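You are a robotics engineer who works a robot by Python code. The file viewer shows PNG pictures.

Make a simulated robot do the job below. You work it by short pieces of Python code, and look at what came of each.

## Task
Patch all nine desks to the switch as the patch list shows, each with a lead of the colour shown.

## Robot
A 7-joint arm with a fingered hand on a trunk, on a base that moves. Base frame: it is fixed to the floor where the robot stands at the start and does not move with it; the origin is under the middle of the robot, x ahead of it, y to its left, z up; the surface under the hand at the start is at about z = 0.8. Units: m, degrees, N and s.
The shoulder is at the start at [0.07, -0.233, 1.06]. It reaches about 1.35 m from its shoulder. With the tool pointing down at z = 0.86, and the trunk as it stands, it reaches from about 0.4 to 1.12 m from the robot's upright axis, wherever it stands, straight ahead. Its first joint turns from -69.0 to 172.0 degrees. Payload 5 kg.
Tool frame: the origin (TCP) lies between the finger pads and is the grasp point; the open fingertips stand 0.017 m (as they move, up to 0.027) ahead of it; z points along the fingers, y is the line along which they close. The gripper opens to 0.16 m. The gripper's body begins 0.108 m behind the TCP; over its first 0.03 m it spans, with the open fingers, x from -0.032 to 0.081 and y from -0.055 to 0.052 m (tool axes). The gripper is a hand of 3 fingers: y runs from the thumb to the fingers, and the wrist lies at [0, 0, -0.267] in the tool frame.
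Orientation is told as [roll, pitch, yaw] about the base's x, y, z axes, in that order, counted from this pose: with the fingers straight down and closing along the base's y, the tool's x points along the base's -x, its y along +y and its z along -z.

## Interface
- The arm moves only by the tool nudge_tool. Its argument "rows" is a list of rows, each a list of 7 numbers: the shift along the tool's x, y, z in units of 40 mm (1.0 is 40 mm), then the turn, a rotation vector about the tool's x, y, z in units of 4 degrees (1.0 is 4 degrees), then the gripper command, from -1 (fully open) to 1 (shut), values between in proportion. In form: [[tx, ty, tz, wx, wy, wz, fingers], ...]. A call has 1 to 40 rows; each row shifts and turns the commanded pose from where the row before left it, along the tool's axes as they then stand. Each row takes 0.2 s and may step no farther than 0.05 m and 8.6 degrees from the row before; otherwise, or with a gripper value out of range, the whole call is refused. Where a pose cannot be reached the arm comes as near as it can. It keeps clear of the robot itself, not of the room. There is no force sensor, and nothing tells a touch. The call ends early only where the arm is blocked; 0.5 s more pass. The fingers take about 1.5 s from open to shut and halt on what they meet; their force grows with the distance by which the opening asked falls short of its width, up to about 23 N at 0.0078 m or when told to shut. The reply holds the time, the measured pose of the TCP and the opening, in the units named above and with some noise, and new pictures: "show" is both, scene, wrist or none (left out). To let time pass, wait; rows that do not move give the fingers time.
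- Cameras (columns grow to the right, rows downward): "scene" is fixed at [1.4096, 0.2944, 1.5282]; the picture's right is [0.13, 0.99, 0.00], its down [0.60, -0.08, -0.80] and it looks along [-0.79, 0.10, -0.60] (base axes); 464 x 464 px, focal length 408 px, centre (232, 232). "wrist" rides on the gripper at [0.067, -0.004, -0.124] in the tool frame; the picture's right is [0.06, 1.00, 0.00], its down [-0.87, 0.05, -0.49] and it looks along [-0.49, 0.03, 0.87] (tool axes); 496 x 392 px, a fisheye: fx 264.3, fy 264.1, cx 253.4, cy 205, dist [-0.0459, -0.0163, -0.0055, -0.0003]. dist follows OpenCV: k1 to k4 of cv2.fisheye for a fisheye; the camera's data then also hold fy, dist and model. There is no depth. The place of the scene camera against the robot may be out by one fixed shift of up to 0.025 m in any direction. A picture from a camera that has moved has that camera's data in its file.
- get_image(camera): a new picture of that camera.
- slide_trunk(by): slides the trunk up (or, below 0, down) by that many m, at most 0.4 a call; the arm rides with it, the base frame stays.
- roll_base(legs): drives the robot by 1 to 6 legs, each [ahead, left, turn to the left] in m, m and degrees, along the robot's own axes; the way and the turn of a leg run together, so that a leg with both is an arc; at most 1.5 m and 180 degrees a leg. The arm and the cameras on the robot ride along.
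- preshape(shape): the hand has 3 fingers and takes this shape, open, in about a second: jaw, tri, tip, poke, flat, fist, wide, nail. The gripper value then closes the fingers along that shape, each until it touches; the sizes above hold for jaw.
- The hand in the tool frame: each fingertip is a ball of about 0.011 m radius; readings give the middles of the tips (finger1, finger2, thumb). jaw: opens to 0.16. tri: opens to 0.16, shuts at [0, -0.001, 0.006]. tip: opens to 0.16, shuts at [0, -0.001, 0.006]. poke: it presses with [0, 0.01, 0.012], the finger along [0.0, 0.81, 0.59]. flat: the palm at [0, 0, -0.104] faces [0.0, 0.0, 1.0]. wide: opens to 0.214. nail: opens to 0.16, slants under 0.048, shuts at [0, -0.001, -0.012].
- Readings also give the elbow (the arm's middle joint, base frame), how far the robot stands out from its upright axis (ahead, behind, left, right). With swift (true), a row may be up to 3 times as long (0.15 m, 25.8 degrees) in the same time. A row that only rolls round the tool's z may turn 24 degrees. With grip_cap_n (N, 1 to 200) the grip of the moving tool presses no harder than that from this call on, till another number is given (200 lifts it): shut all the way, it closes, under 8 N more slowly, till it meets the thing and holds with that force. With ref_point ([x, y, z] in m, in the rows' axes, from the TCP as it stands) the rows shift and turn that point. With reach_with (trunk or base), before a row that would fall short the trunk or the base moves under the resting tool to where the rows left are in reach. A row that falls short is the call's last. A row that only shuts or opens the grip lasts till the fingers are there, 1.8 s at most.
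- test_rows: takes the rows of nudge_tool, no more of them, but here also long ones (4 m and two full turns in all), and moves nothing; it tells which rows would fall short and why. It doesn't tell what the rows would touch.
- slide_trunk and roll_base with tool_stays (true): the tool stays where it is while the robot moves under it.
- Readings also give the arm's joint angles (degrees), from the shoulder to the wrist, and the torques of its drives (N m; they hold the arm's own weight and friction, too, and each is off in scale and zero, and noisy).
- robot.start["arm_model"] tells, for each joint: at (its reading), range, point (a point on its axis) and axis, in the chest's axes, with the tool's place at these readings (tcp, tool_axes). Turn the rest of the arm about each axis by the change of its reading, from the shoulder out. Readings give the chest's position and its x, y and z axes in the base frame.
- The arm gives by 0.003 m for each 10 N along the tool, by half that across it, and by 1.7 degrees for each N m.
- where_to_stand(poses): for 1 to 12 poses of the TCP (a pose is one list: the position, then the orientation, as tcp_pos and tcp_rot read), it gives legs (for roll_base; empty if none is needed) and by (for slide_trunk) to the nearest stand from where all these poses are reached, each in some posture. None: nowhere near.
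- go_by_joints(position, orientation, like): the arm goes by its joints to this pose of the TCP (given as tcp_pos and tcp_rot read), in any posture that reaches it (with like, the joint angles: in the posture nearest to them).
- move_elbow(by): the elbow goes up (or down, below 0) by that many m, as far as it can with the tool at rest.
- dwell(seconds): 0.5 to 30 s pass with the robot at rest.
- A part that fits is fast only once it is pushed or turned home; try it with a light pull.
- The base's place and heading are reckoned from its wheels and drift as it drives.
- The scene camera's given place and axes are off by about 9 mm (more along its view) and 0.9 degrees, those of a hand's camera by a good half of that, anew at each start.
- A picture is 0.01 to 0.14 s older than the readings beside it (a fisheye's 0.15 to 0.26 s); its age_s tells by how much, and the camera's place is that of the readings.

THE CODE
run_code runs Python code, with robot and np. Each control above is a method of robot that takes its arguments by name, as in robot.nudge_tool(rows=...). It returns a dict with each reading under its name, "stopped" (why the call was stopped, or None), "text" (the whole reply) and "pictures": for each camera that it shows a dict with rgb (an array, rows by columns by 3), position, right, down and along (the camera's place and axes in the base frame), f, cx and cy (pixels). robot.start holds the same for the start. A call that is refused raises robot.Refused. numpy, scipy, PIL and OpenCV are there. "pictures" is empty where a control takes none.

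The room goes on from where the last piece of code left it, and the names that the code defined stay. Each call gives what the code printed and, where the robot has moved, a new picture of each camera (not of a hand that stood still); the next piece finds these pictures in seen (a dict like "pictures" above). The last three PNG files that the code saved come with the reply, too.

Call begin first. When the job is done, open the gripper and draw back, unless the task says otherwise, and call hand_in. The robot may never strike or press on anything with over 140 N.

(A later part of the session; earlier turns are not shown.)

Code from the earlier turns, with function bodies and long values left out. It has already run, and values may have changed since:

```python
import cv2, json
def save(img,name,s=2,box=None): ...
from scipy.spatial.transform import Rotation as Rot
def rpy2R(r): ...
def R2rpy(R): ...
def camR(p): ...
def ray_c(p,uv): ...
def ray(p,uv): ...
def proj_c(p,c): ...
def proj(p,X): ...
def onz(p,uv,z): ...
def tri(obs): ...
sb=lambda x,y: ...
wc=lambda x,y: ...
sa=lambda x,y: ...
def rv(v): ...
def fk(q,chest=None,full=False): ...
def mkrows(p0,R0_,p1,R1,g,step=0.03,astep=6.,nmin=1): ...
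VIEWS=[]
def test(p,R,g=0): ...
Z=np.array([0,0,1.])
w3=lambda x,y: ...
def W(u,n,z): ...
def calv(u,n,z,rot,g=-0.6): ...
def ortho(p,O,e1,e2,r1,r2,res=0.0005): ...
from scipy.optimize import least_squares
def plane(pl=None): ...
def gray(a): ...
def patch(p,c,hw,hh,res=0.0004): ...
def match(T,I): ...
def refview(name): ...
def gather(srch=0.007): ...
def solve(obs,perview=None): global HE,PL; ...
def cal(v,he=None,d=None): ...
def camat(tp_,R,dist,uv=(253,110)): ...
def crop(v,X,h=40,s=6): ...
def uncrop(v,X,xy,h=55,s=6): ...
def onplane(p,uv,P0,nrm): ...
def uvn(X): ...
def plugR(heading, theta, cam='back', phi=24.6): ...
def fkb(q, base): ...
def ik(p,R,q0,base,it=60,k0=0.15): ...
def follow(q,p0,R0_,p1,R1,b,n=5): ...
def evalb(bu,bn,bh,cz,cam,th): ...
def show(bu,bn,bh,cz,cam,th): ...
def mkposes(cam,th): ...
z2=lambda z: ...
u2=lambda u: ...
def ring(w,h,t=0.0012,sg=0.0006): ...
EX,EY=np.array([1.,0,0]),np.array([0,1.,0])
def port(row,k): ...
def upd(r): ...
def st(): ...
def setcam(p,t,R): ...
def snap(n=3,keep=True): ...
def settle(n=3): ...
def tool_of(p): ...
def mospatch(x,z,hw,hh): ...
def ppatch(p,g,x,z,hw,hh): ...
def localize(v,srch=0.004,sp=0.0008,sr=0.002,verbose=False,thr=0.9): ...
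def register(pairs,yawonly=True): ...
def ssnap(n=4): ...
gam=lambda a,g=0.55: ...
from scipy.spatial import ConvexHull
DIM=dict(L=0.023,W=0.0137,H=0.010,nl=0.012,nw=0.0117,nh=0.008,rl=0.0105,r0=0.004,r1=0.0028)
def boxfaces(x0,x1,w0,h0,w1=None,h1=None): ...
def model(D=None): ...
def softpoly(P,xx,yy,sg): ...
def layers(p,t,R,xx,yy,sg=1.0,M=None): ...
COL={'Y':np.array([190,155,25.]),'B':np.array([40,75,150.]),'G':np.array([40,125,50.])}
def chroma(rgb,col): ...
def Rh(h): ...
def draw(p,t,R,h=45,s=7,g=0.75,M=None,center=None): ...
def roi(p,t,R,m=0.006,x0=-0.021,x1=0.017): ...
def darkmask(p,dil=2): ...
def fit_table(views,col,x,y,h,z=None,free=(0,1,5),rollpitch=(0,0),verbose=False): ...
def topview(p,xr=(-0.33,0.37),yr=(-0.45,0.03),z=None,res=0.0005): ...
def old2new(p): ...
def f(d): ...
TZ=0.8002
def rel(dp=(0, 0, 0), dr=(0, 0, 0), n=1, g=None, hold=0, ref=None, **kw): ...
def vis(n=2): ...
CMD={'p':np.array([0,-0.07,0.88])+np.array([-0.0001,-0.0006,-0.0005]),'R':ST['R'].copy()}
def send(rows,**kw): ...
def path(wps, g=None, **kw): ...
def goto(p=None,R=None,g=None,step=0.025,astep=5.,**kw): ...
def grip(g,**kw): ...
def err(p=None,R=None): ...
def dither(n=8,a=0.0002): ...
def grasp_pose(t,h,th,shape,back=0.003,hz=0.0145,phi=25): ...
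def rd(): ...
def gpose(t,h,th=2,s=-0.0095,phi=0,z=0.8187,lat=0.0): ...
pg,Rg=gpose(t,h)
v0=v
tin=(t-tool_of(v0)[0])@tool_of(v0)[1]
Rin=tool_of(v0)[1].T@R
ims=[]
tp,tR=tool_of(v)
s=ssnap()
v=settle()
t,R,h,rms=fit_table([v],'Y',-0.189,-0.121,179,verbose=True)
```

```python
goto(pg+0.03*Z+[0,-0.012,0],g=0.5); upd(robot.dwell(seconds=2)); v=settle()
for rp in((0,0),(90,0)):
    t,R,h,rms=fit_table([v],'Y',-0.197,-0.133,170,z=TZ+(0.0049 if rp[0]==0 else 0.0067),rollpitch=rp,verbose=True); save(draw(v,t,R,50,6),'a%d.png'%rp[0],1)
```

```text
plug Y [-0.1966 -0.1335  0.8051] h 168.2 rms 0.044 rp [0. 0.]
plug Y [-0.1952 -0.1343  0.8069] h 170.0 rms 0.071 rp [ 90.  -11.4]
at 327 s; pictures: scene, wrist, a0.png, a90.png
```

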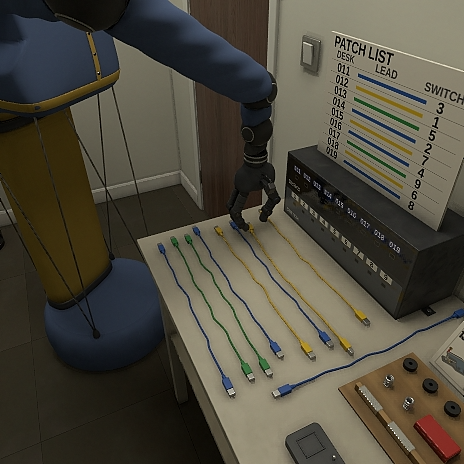

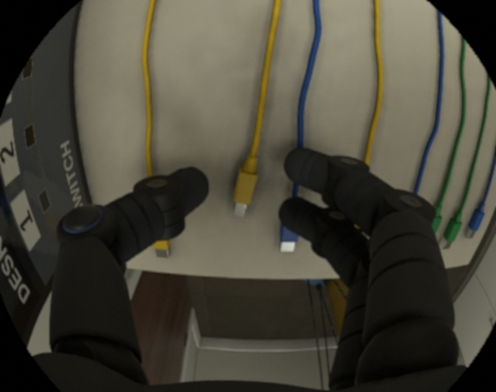

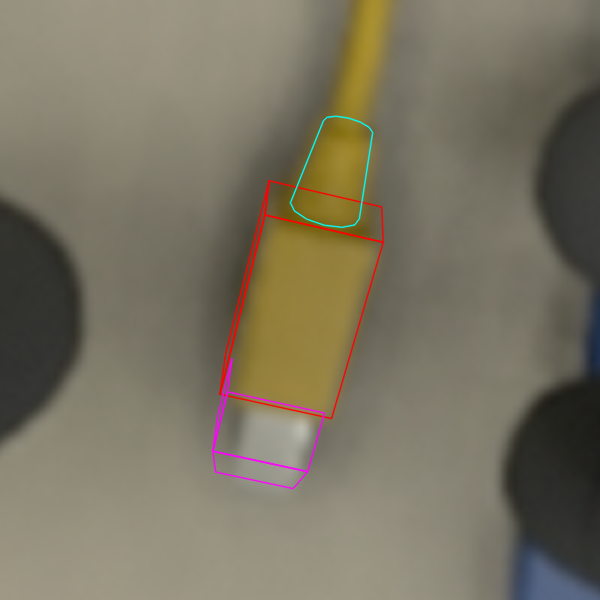

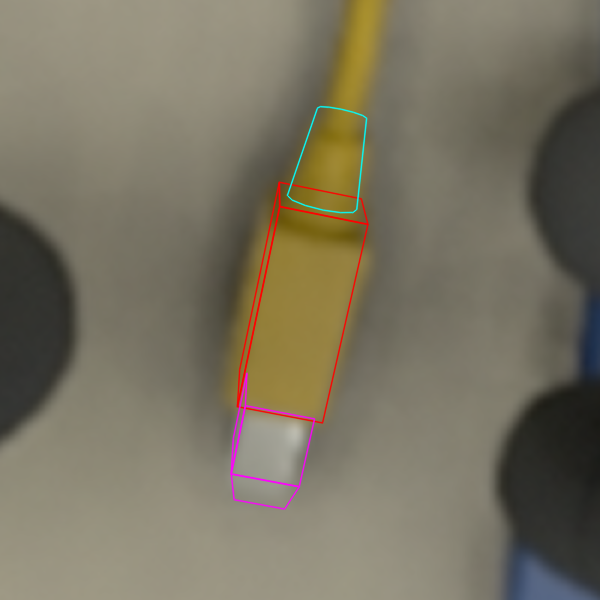

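```python
def fit_table(views,col,x,y,h,z=None,free=(0,1,5),rollpitch=(0,0),verbose=False):
    t=np.array([x,y,(TZ+(DIM['H'] if abs(rollpitch[0])<45 else DIM['W'])/2) if z is None else z]); R=Rh(h)@rv([0,np.radians(rollpitch[1]),0])@rv([np.radians(rollpitch[0]),0,0]); free=list(free)
    for sg,m in((3,0.009),(1.55,0.005),(1.55,0.004)):
        data=[]
        for p in views:
            yy,xx=np.nonzero(roi(p,t,R,m)&~darkmask(p)); b=chroma(p['rgb'],col).astype(np.float32)
            if sg>2: b=cv2.GaussianBlur(b,(0,0),2.5)
            data.append((p,xx.astype(float),yy.astype(float),b[yy,xx]))
        def pose(d):
            e=np.zeros(6); e[free]=d; return t+e[:3]/1000,Rh(e[5])@R@rv(np.radians([e[3],e[4],0]))
        def f(d):
            tt,RR=pose(d); out=[]
            for p,xx,yy,b in data:
                Ls,fr=layers(p,tt,RR,xx,yy,sg); A=np.r_[Ls['body'],Ls['rel']].T; k=A.shape[1]
                lam=3 if sg>2 else 1
                c=np.linalg.solve(A.T@A+lam*np.eye(k),A.T@b+lam*0.6); out.append(A@c-b)
            return np.concatenate(out)
        s=least_squares(f,np.zeros(len(free)),max_nfev=25,loss='soft_l1',f_scale=0.15); t,R=pose(s.x)
    h=np.degrees(np.arctan2(R[1,0],R[0,0])); rms=np.sqrt(np.mean(s.fun**2))
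    if verbose: print('plug',col,t,'h %.1f rms %.3f'%(h,rms),'rp',np.round(Rot.from_matrix(R).as_euler('xyz',degrees=True)[:2],1))
    return t,R,h,rms
fit_table([v],'Y',-0.197,-0.133,170,verbose=True)
t,R,h,rms=fit_table([v],'Y',-0.197,-0.133,170,rollpitch=(90,0),verbose=True); save(draw(v,t,R,50,6),'b.png',1)
Rg=plugR(h,-2,'back',0); a_,l_=Rh(h)[:,0],Rh(h)[:,1]
f1=np.array([0.015,0.030,0.0058])
ball=np.array([t[0],t[1],TZ+0.0135])+0.004*a_+0.019*l_
goto(ball+0.025*Z-Rg@f1,Rg); goto(ball-Rg@f1,step=0.005)
goto(CMD['p']-0.003*l_,step=0.0015); goto(CMD['p']-0.013*l_+0.005*Z,step=0.002)
goto(pg+0.03*Z+[0,-0.005,0]); v=settle()
fit_table([v],'Y',t[0],t[1]+0.012,h,rollpitch=(90,0),verbose=True)
t,R,h,rms=fit_table([v],'Y',t[0],t[1]+0.012,h,verbose=True); save(draw(v,t,R,50,6),'a.png',1)
```

```text
plug Y [-0.1966 -0.1335  0.8051] h 168.1 rms 0.040 rp [0. 0.]
plug Y [-0.1946 -0.134   0.8069] h 168.5 rms 0.077 rp [90.  0.]
plug Y [-0.1932 -0.1223  0.8069] h 172.1 rms 0.130 rp [90.  0.]
plug Y [-0.1951 -0.1214  0.8051] h 169.3 rms 0.035 rp [0. 0.]
at 333 s; pictures: scene, wrist, b.png, a.png
```

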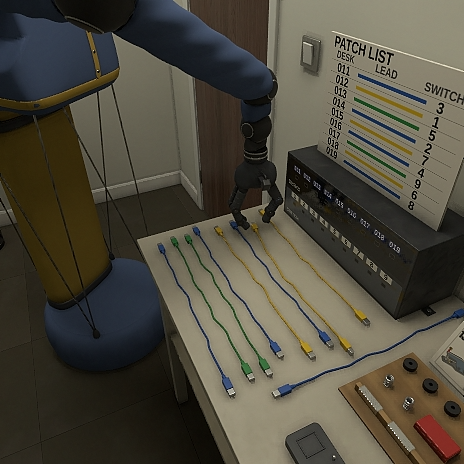

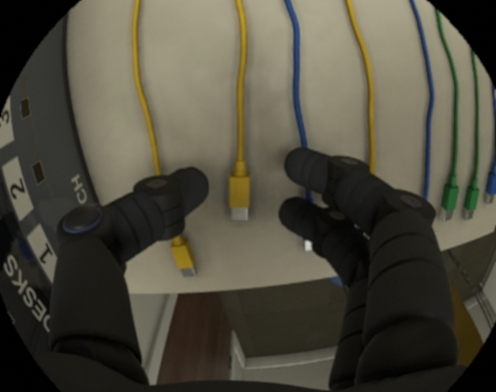

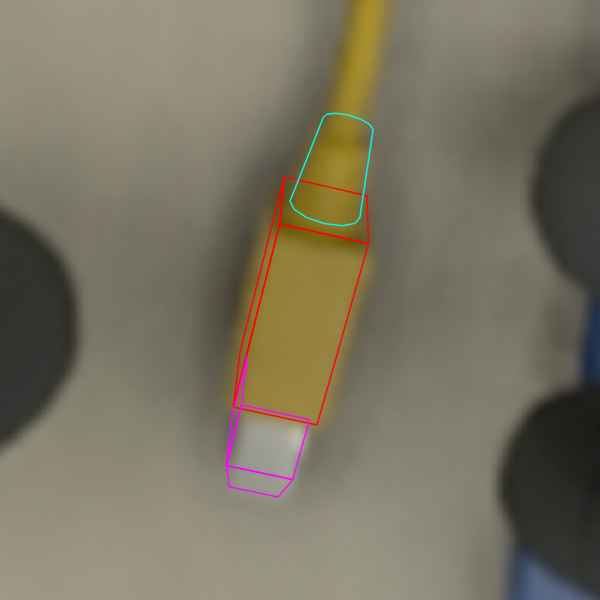

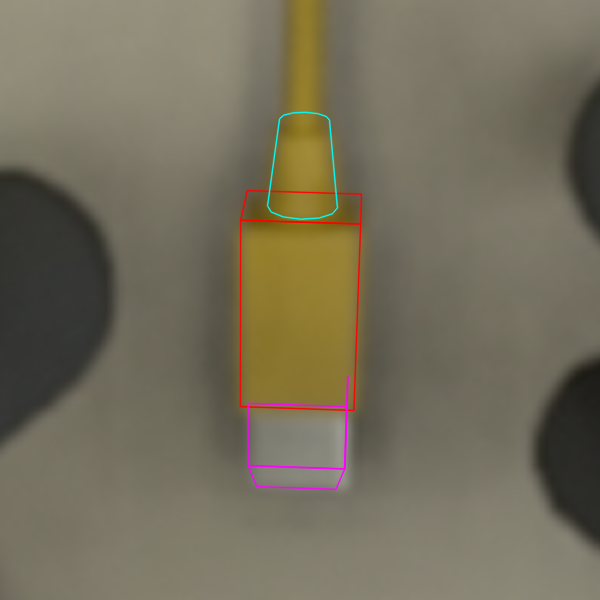

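```python
TH_=np.array([0,-0.0165,0.0043]); F1_=np.array([0.015,0.015,0.0057]); PC=(TH_+F1_)/2
def handR(th,phi=None):
    # hand orientation in the plug frame (x nose, y left, z up)
    L=(F1_-TH_); L/=np.linalg.norm(L)
    if phi is not None: c=np.hypot(L[0],L[1]); L=np.array([c*np.sin(np.radians(phi)),c*np.cos(np.radians(phi)),L[2]])
    d=Z-L*L[2]; d/=np.linalg.norm(d); xp=np.cross(L,d)
    M=np.c_[-EX,EY,-Z]@np.c_[xp,L,d].T
    return rv(-EY*np.radians(th))@M
def gpose(t,h,th=48,s=-0.007,hz=0.011,phi=None):
    R=Rh(h)@handR(th,phi); c=np.array([t[0],t[1],TZ+hz])+s*Rh(h)[:,0]; return c-R@PC,R
pg,Rg=gpose(t,h)
goto(pg+0.06*Z,Rg,g=0.74); goto(pg+0.015*Z,Rg,step=0.008); v=settle(); st()
t_,R_,h_,rms=fit_table([v],'Y',t[0],t[1],h,verbose=True); im1=draw(v,t,R,70,6)
goto(pg+0.005*Z,Rg,step=0.003); upd(robot.dwell(seconds=0.5)); rd()
for i in range(7):
    if err()[2]>2.2: break
    goto(CMD['p']-0.0012*Z,step=0.0006); upd(robot.dwell(seconds=0.5)); rd()
v=snap(); save(np.hstack([im1,draw(v,t,R,70,6)]),'a.png',1)
```

```text
t 338.1 pos [-0.1886 -0.1198  0.8356] rot [ 27.2 -41.4 134.2] gap 0.0212 q [  79   23 -112   70  -57   47  -56] elb [-0.06 -0.53  1.32]
plug Y [-0.196  -0.1205  0.8051] h 169.8 rms 0.094 rp [0. 0.]
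cmdz 5.0 err [-0.08  0.33  1.55  0.11  0.1  -0.31] tips [[15.0, 20.2, 6.0], [-14.5, 21.7, 6.5], [-0.2, -22.5, 5.2]] tau [57.67, 1.87, 15.42, 0.22, 0.37, 1.53, -0.1]
cmdz 3.8 err [ 0.64 -0.97  1.55  0.2   0.29 -0.05] tips [[15.0, 20.2, 6.0], [-14.5, 21.7, 6.5], [0.3, -22.0, 5.2]] tau [55.67, 2.29, 13.59, -0.44, 0.27, 1.03, -0.07]
cmdz 2.6 err [ 0.29 -0.43  2.05  0.44  0.32 -0.08] tips [[15.0, 20.2, 6.0], [-14.5, 21.7, 6.5], [-0.5, -22.3, 4.3]] tau [53.62, 2.07, 12.26, -0.09, 0.27, 0.34, -0.09]
cmdz 1.4 err [-0.21  0.27  2.45  0.5   0.27 -0.05] tips [[15.0, 20.2, 6.0], [-14.5, 21.7, 6.5], [-0.1, -20.8, 4.9]] tau [51.64, 3.32, 10.24, -0.88, 0.18, -1.05, 0.02]
at 343 s; pictures: scene, wrist, a.png
```

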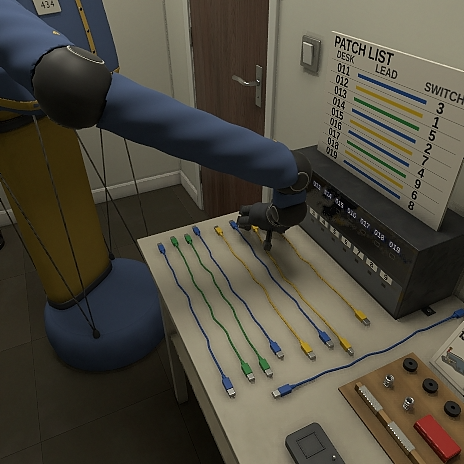

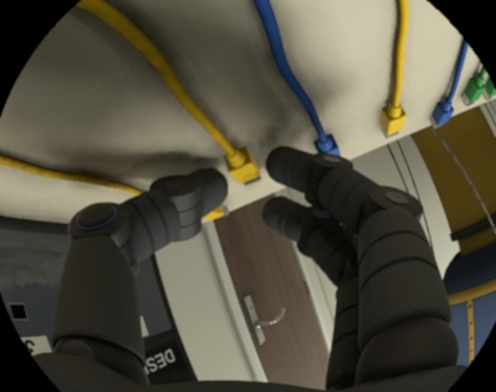

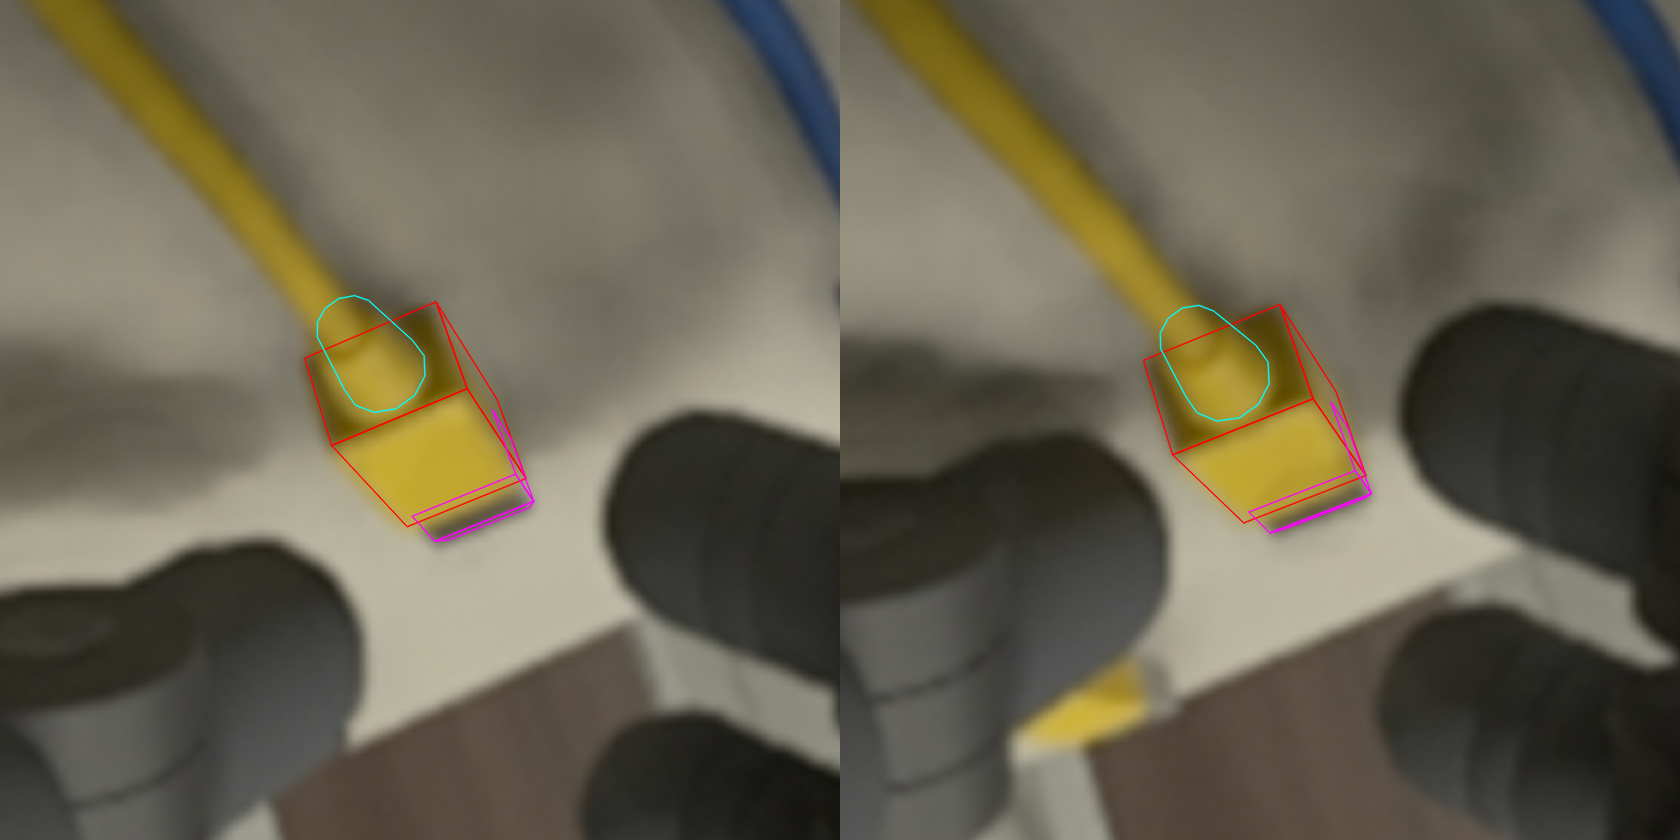

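```python
def drawtips(im,p,c,h,s,r=0.011):
    tp,tR=tool_of(p)
    for T in p['tips']:
        X=tp+tR@T; d=X-p['position']; d/=np.linalg.norm(d); e1=np.cross(d,Z); e1/=np.linalg.norm(e1); e2=np.cross(d,e1); an=np.linspace(0,2*np.pi,40)
        P=proj(p,X+r*(np.cos(an)[:,None]*e1+np.sin(an)[:,None]*e2)); cv2.polylines(im,[np.round((P-c+h)*s*16).astype(np.int32)],True,(0,255,0),1,cv2.LINE_AA,4)
    return im
def drawT(p,t,R,h=60,s=6,g=0.6): return drawtips(draw(p,t,R,h,s,g),p,proj(p,t),h,s)
ims=[drawT(v,t+[0,0,0.012],None)]
grip(0.84); upd(robot.dwell(seconds=0.5)); rd()
goto(CMD['p']-0.001*Z,step=0.0005); v=settle(); rd(); ims.append(drawT(v,t+[0,0,0.012],None))
grip(1,grip_cap_n=5); v=settle(); rd(); ims.append(drawT(v,t+[0,0,0.012],None))
save(np.hstack(ims),'a.png',0.9)
```

```text
cmdz 1.4 err [ 0.11 -0.37  2.05  0.2   0.29 -0.05] tips [[15.3, 17.0, 7.0], [-15.3, 17.0, 5.2], [0.2, -18.2, 3.9]] tau [54.98, 1.46, 13.24, -0.56, 0.71, 0.27, 0.02]
cmdz 0.4 err [ 0.42 -0.05  2.35  0.37  0.25 -0.18] tips [[15.3, 17.0, 7.0], [-15.3, 17.0, 5.2], [-0.2, -16.6, 4.9]] tau [51.59, 1.15, 11.86, -0.24, 0.81, -0.32, -0.05]
cmdz 0.4 err [ 1.92  1.55  1.75  0.3   0.18 -0.18] tips [[14.5, 15.6, 6.8], [-16.0, 7.6, 4.5], [-0.1, -14.0, 4.3]] tau [53.46, 1.76, 11.86, 1.08, -0.16, 0.83, -0.06]
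at 348 s; pictures: scene, wrist, a.png
```

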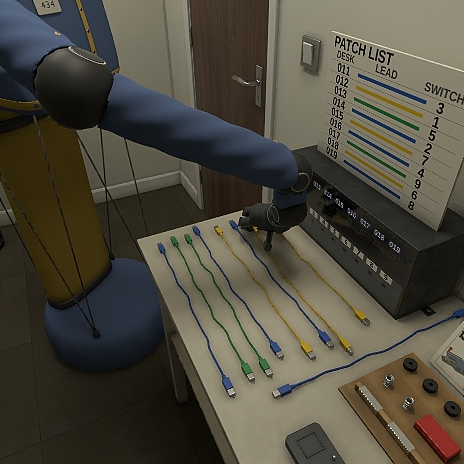

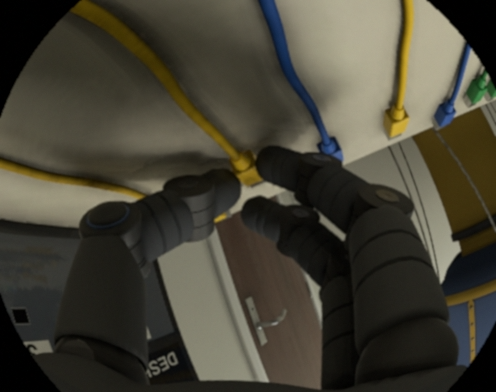

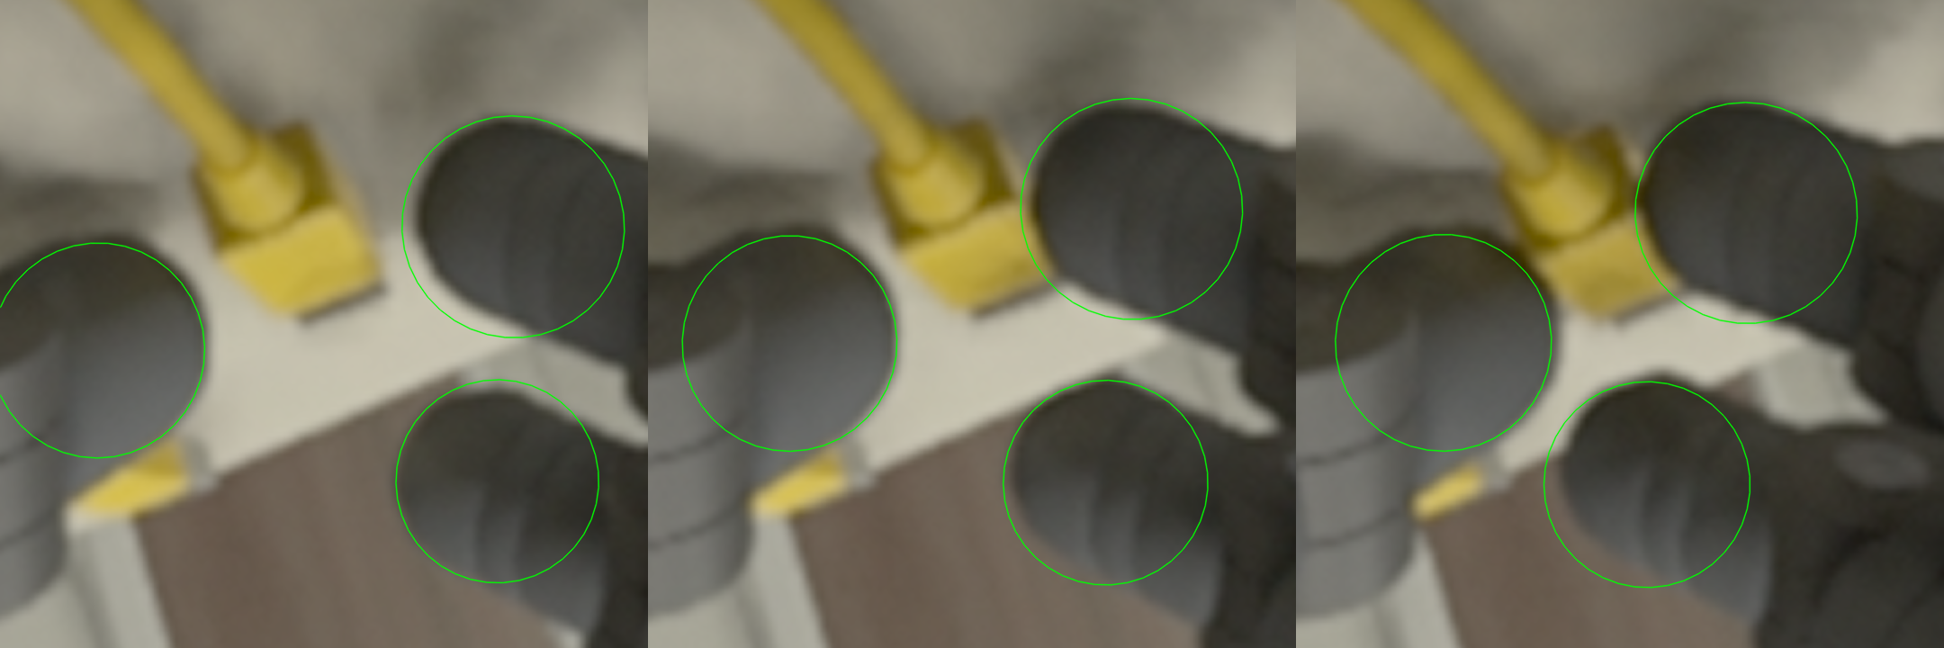

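```python
tp,tR=tool_of(v); tin=(t-tp)@tR; Rin=tR.T@R
ims=[]
for dz in (0.006,0.02,0.06):
    goto(pg+dz*Z,step=0.004); v=settle(); rd(); tp,tR=tool_of(v); ims.append(draw(v,tp+tR@tin,tR@Rin,45,6))
save(np.hstack(ims),'a.png',1)
s=ssnap(); save(draw(s,tp,None,40,10),'b.png',1)
```

```text
cmdz 6.0 err [ 0.33 -0.02  0.15  0.2   0.29 -0.15] tips [[15.1, 15.4, 6.2], [-16.0, 7.6, 4.5], [-0.1, -14.0, 4.3]] tau [57.32, 1.85, 15.28, 1.15, 0.49, 1.59, -0.03]
cmdz 20.0 err [-0.59 -0.87 -0.85  0.18  0.17 -0.21] tips [[15.1, 15.4, 6.2], [-16.0, 7.6, 4.5], [-0.1, -14.0, 4.3]] tau [57.19, 1.38, 15.37, 0.91, 0.47, 1.61, -0.09]
cmdz 60.0 err [ 1.34 -0.16  0.75  0.18  0.17 -0.11] tips [[15.1, 15.4, 6.2], [-16.0, 7.6, 4.5], [-0.1, -14.0, 4.3]] tau [57.08, 1.66, 15.94, 0.71, 0.5, 1.57, -0.15]
at 354 s; pictures: scene, wrist, a.png, b.png
```

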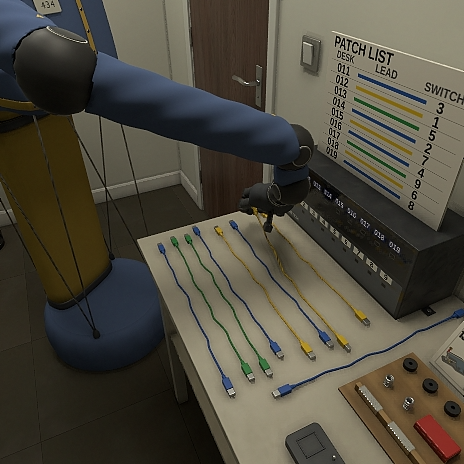

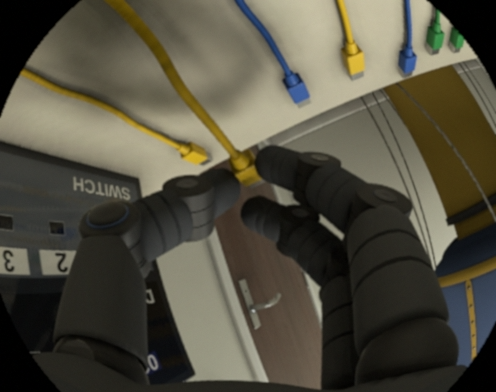

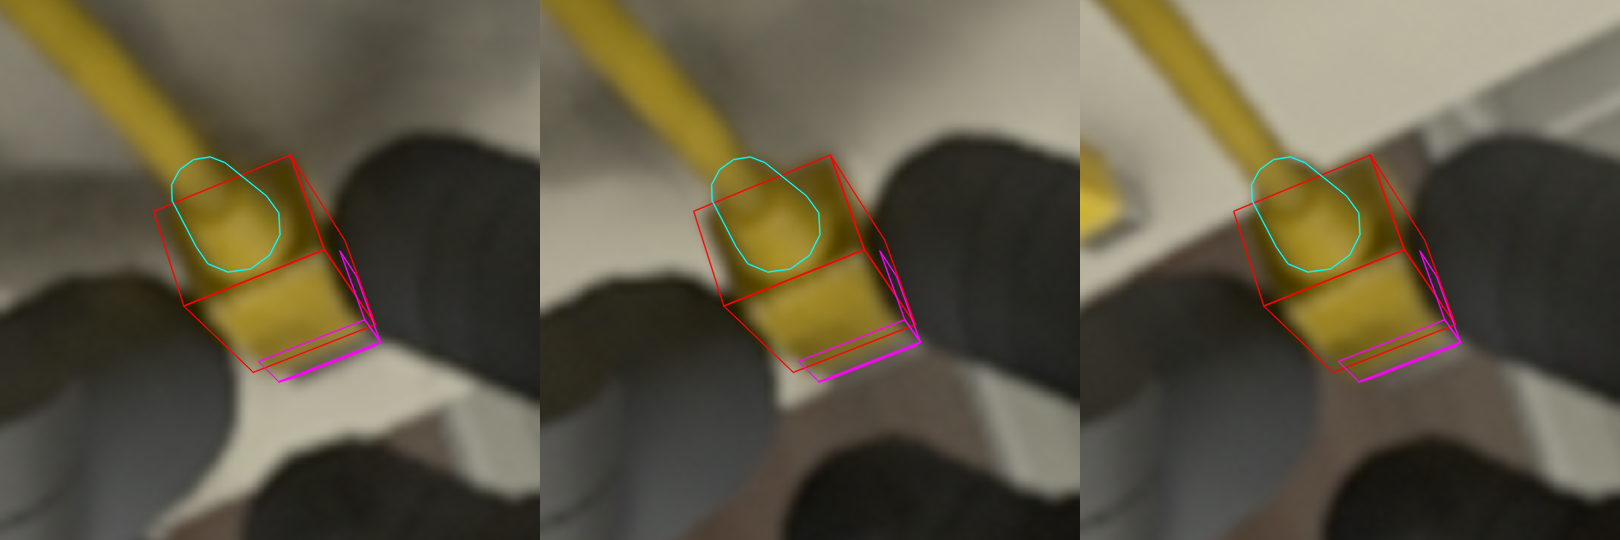

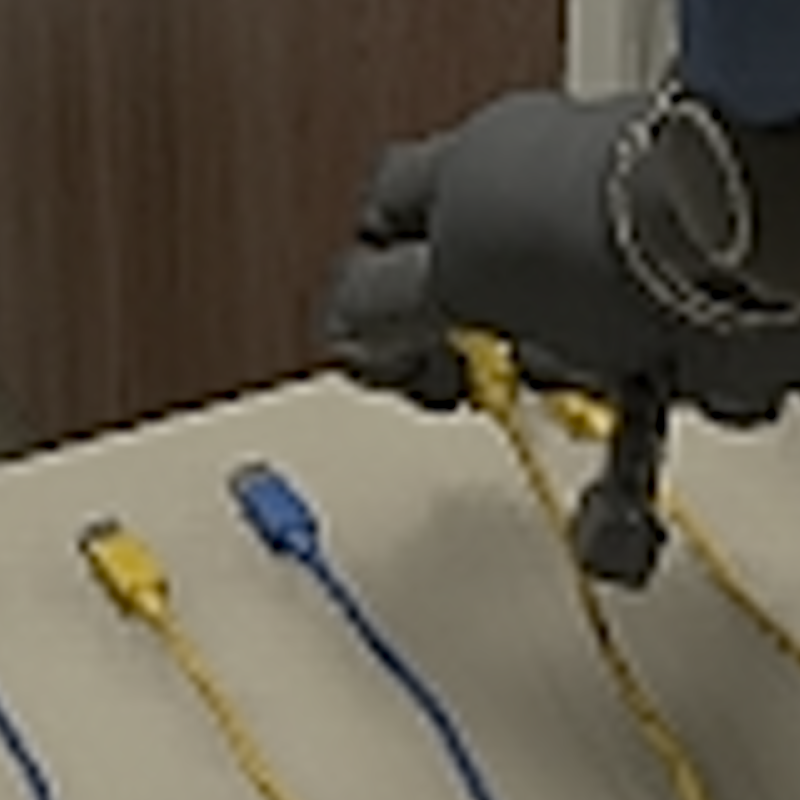

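```python
HOLD=dict(t=tin.copy(),R=Rin.copy(),col='Y')
def hand_for(tpl,Rpl):
    R=Rpl@HOLD['R'].T; return tpl-R@HOLD['t'],R
TIP=DIM['L']/2+DIM['nl']
def ins_pose(row,k,depth,dx=0,dz=0,R=None):
    R=Rh(90) if R is None else R
    return hand_for(port(row,k)+[dx,depth,dz]-TIP*R[:,0],R)
p1,R1=hand_for(np.array([-0.12,-0.12,0.90]),Rh(135)); p2,R2=hand_for(np.array([-0.03,-0.10,0.90]),Rh(100)); p3,R3=ins_pose('s',6,-0.04)
path([(p1,R1,0.012,3),(p2,R2,0.012,3),(p3,R3,0.012,3)]); v=localize(settle(5),verbose=1); st()
tp,tR=tool_of(v); save(draw(v,tp+tR@HOLD['t'],tR@HOLD['R'],60,7),'a.png',1)
s=ssnap(); save(s['rgb'],'b.png',4,(200,170,464,420))
```

```text
loc 16 rms 0.12 [ 0.9065  0.5089 -0.5407] [-0.0541  0.0118  0.0224] 
t 361.3 pos [ 0.0487 -0.0719  0.8764] rot [ 27.3 -41.9  54.6] gap 0.0043 q [ 63  43 -83  85 -30   0   2] elb [-0.06 -0.74  1.23]
at 361 s; pictures: scene, wrist, a.png, b.png
```

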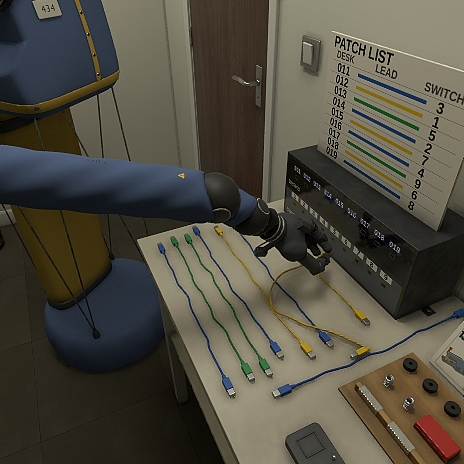

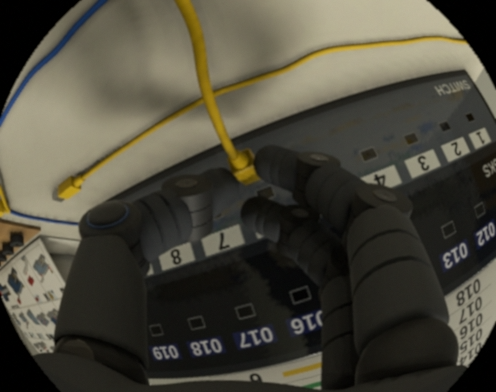

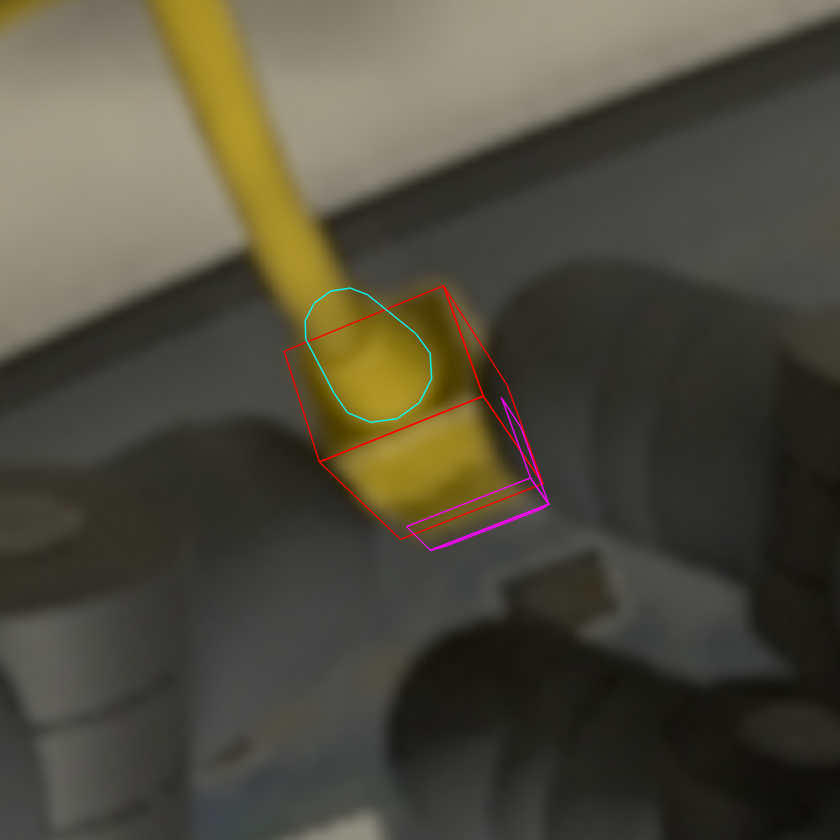

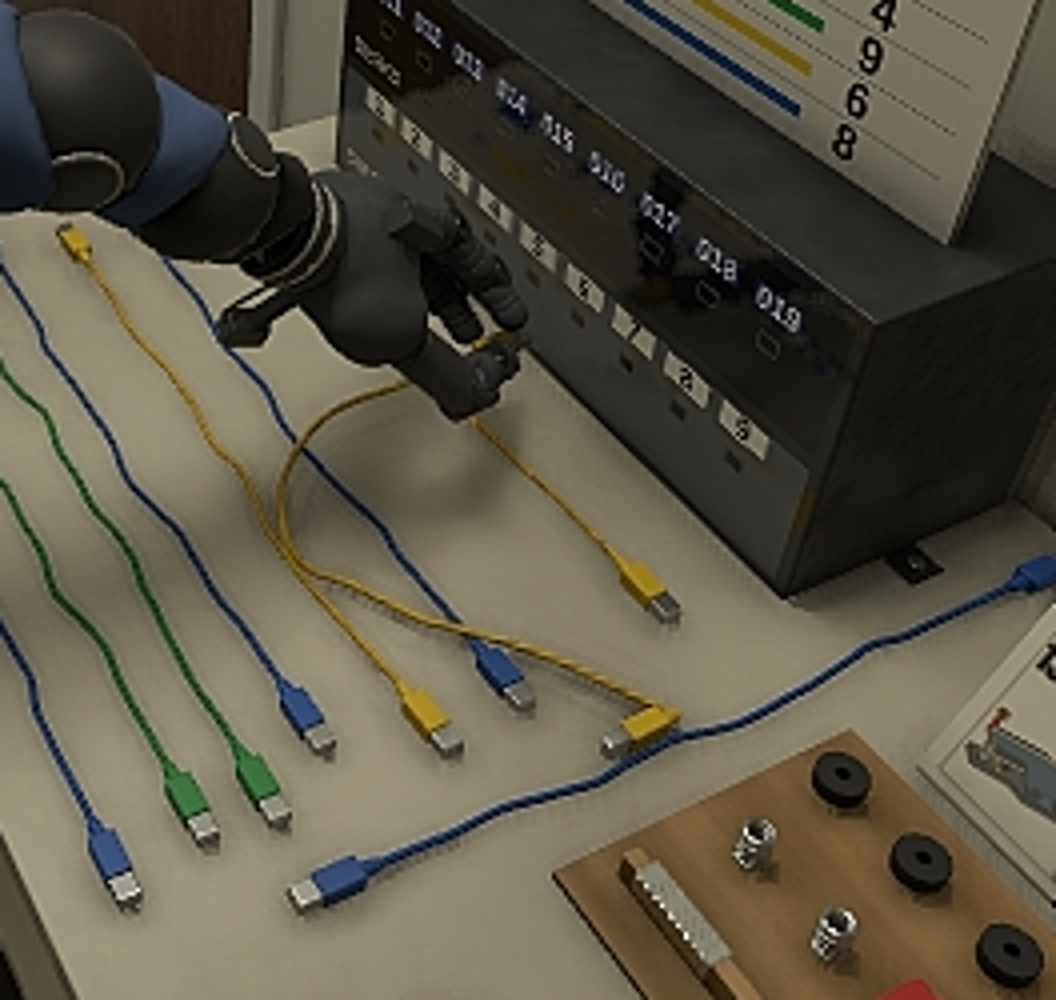

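```python
def ballmask(p,r=(0.0112,0.0112,0.0122),which=(0,1,2)):
    tp,tR=tool_of(p); m=np.zeros(p['rgb'].shape[:2],np.uint8); an=np.linspace(0,2*np.pi,40)
    for i in which:
        X=tp+tR@(p['tips'][i]+[0,0.0005,0]); d=X-p['position']; d/=np.linalg.norm(d); e1=np.cross(d,Z); e1/=np.linalg.norm(e1); e2=np.cross(d,e1)
        P=proj(p,X+r[i]*(np.cos(an)[:,None]*e1+np.sin(an)[:,None]*e2)); cv2.fillConvexPoly(m,np.round(P*16).astype(np.int32),1,8,4)
    return m>0
def luma(a): return a@np.array([0.299,0.587,0.114])
def chroma2(rgb,col):
    c=COL[col]-luma(COL[col]); d=rgb-luma(rgb)[...,None]; return d@c/(c@c)
DIM.update(rl=0.009); MD=model()
def fit_hand(p,col,t0,R0_,sig=(0.7,1.5,1.5,6,6,6),wl=0.5,verbose=False,balls=True,x0=None):
    # t0,R0_: prior plug pose in the panel frame; unknowns in the plug frame (mm, deg), plus the cord's bend
    C=chroma2(p['rgb'],col); Yl=luma(p['rgb'])/luma(COL[col]); sig=np.array(sig,float)
    bm=ballmask(p) if balls else np.zeros(C.shape,bool); Rc=camR(p)
    def pose(d): return t0+R0_@d[:3]/1000,R0_@rv(np.radians(d[3:6]))
    an=np.arange(10)*np.pi/5; xr=-DIM['L']/2-DIM['rl']
    d0=np.zeros(8) if x0 is None else x0
    for it in range(2):
        tt,RR=pose(d0); mk=roi(p,tt,RR,0.0025,-0.019,0.014)&~bm; yy,xx=np.nonzero(mk); xf,yf=xx.astype(float),yy.astype(float)
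        B=np.array([np.ones(len(xx)),(xf-xf.mean())/20,(yf-yf.mean())/20]); c_=C[yy,xx]; y_=Yl[yy,xx]
        def f(d):
            tt,RR=pose(d); out=[]
            cd=np.r_[np.c_[np.full(10,xr),0.0023*np.cos(an),0.0023*np.sin(an)],np.c_[np.full(10,xr-0.02),0.0023*np.cos(an)+d[6]/1000,0.0023*np.sin(an)+d[7]/1000]]
            P=proj_c(p,(cd@RR.T+tt-p['position'])@Rc); P=P[ConvexHull(P).vertices]
            for sg,val,w,isl in((1.5,c_,1/0.04,0),(1.05,y_,wl/0.04,1)):
                if w==0: continue
                Ls,fr=layers(p,tt,RR,xf,yf,sg); cv=softpoly(P,xf,yf,sg)
                A=np.r_[np.r_[Ls['body'],Ls['rel'],Ls['nose'].sum(0)[None]]*(1-cv),cv[None],B*(fr*(1-cv))].T; k=A.shape[1]
                c0=np.r_[np.full(7,0.6),0.6*isl,0.7,0.4*isl,0,0]; lam=np.r_[np.full(7,0.3),0.3 if isl else 30,0.3,0.1,1,1]
                c=np.linalg.solve(A.T@A+np.diag(lam),A.T@val+lam*c0); out.append((A@c-val)*w*0.25)
            return np.r_[np.concatenate(out),d[:6]/sig,d[6:]/5]
        s=least_squares(f,d0,max_nfev=20,loss='soft_l1',f_scale=0.7); d0=s.x
    tt,RR=pose(d0); cov=np.linalg.inv(s.jac.T@s.jac); rms=np.sqrt(np.mean(s.fun[:-8]**2))
    if verbose: print('hand fit',np.round(d0,2),'sd',np.round(np.sqrt(np.diag(cov))[:6],2),'rms %.2f'%rms,'tip shift',np.round((tt+RR[:,0]*TIP-t0-R0_[:,0]*TIP)@R0_*1000,2))
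    return tt,RR,d0,rms
vv=[q for q in VIEWS if q is not None][-9:]
ims=[]
for q in vv:
    tp,tR=tool_of(q)
    if q['id']<=vv[-5]['id']: t0,R0_=t,R
    else: t0,R0_=tp+tR@HOLD['t'],tR@HOLD['R']
    print(q['id'],end=' '); fit_hand(q,'Y',t0,R0_,wl=0,verbose=True); tt,RR,d,rms=fit_hand(q,'Y',t0,R0_,verbose=True); ims.append(draw(q,tt,RR,30,8))
save(np.vstack([np.hstack(ims[1:5]),np.hstack(ims[5:9])]),'a.png',1)
```

```text
104 hand fit [-0.01  0.05  0.51  0.14 -1.69  0.02  0.17 -0.01] sd [0.47 0.18 0.94 2.12 2.32 0.57] rms 0.16 tip shift [-0.02  0.06  1.21]
hand fit [ 0.11  0.12  0.36  1.01 -0.08  0.19  0.32 -0.02] sd [0.46 0.08 0.94 1.22 1.85 0.36] rms 0.14 tip shift [0.11 0.2  0.4 ]
105 hand fit [ 5.29 -1.37 -1.8  -0.88 -0.91  0.68  0.76 -1.2 ] sd [1.31 0.23 0.63 0.76 0.47 0.35] rms 0.20 tip shift [ 5.28 -1.08 -1.42]
hand fit [ 4.88 -1.32 -1.65 -1.05 -0.95  0.73  0.53 -1.86] sd [1.16 0.2  0.56 0.7  0.4  0.31] rms 0.22 tip shift [ 4.88 -1.01 -1.26]
106 hand fit [ 5.34 -0.87 -1.58 -1.61 -0.8   0.62  0.5  -1.89] sd [1.37 0.23 0.54 0.77 0.44 0.39] rms 0.23 tip shift [ 5.33 -0.61 -1.26]
hand fit [ 5.41 -0.93 -1.65 -1.95 -0.93  0.52  0.22 -2.12] sd [1.22 0.2  0.48 0.69 0.35 0.34] rms 0.24 tip shift [ 5.4  -0.7  -1.27]
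107 hand fit [ 6.75  2.07 -1.44 -1.58 -0.19  0.62  1.03 -3.15] sd [1.82 0.31 0.7  0.99 0.55 0.53] rms 0.26 tip shift [ 6.75  2.33 -1.37]
hand fit [ 8.13  1.82 -1.99 -1.77 -0.68  0.57  0.71 -3.44] sd [1.6  0.27 0.62 0.88 0.42 0.46] rms 0.26 tip shift [ 8.12  2.06 -1.71]
108 hand fit [ 4.09  0.86  0.04  0.45 -0.12  3.89  1.83 -0.67] sd [2.12 0.38 0.8  1.79 0.64 0.75] rms 0.26 tip shift [4.04 2.47 0.1 ]
hand fit [ 5.94  0.45 -0.7  -0.49 -0.44  3.57  1.65 -0.14] sd [1.98 0.35 0.75 1.55 0.51 0.64] rms 0.25 tip shift [ 5.9   1.93 -0.53]
109 hand fit [ 3.04  0.59 -0.39  0.05  0.67  3.11  2.17 -0.22] sd [2.18 0.4  0.84 1.69 0.65 0.78] rms 0.26 tip shift [ 3.01  1.88 -0.67]
hand fit [ 6.41 -0.06 -1.69 -0.61 -0.17  2.75  1.89  0.06] sd [2.2  0.38 0.84 1.49 0.56 0.68] rms 0.24 tip shift [ 6.38  1.09 -1.63]
110 hand fit [ 1.48  1.02  0.14  0.51  1.13  3.26  0.98 -2.92] sd [2.   0.38 0.77 1.95 0.67 0.86] rms 0.28 tip shift [ 1.44  2.37 -0.33]
hand fit [ 2.23  0.62 -0.14 -1.09  0.1   2.24  0.52 -1.76] sd [1.72 0.32 0.67 1.59 0.53 0.69] rms 0.30 tip shift [ 2.21  1.55 -0.19]
111 hand fit [ 3.49  0.59 -0.5  -0.94  0.13  2.8   1.17 -2.4 ] sd [2.29 0.41 0.87 1.87 0.72 0.78] rms 0.32 tip shift [ 3.46  1.75 -0.56]
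hand fit [ 1.03 -0.56  0.69 -1.27 -1.73 -3.08 -2.53 -1.85] sd [1.5  0.26 0.58 1.09 0.49 0.48] rms 0.40 tip shift [ 0.99 -1.82  1.42]
112 hand fit [ 0.69  0.52 -0.36 -1.54  2.15  2.52  1.62 -1.97] sd [1.15 0.24 0.46 1.63 0.56 0.62] rms 0.33 tip shift [ 0.65  1.55 -1.27]
hand fit [ 1.62  0.27 -0.94 -1.19  2.61  2.18  1.44 -2.05] sd [1.5  0.28 0.59 1.51 0.56 0.59] rms 0.28 tip shift [ 1.58  1.16 -2.03]
at 361 s; pictures: a.png
```

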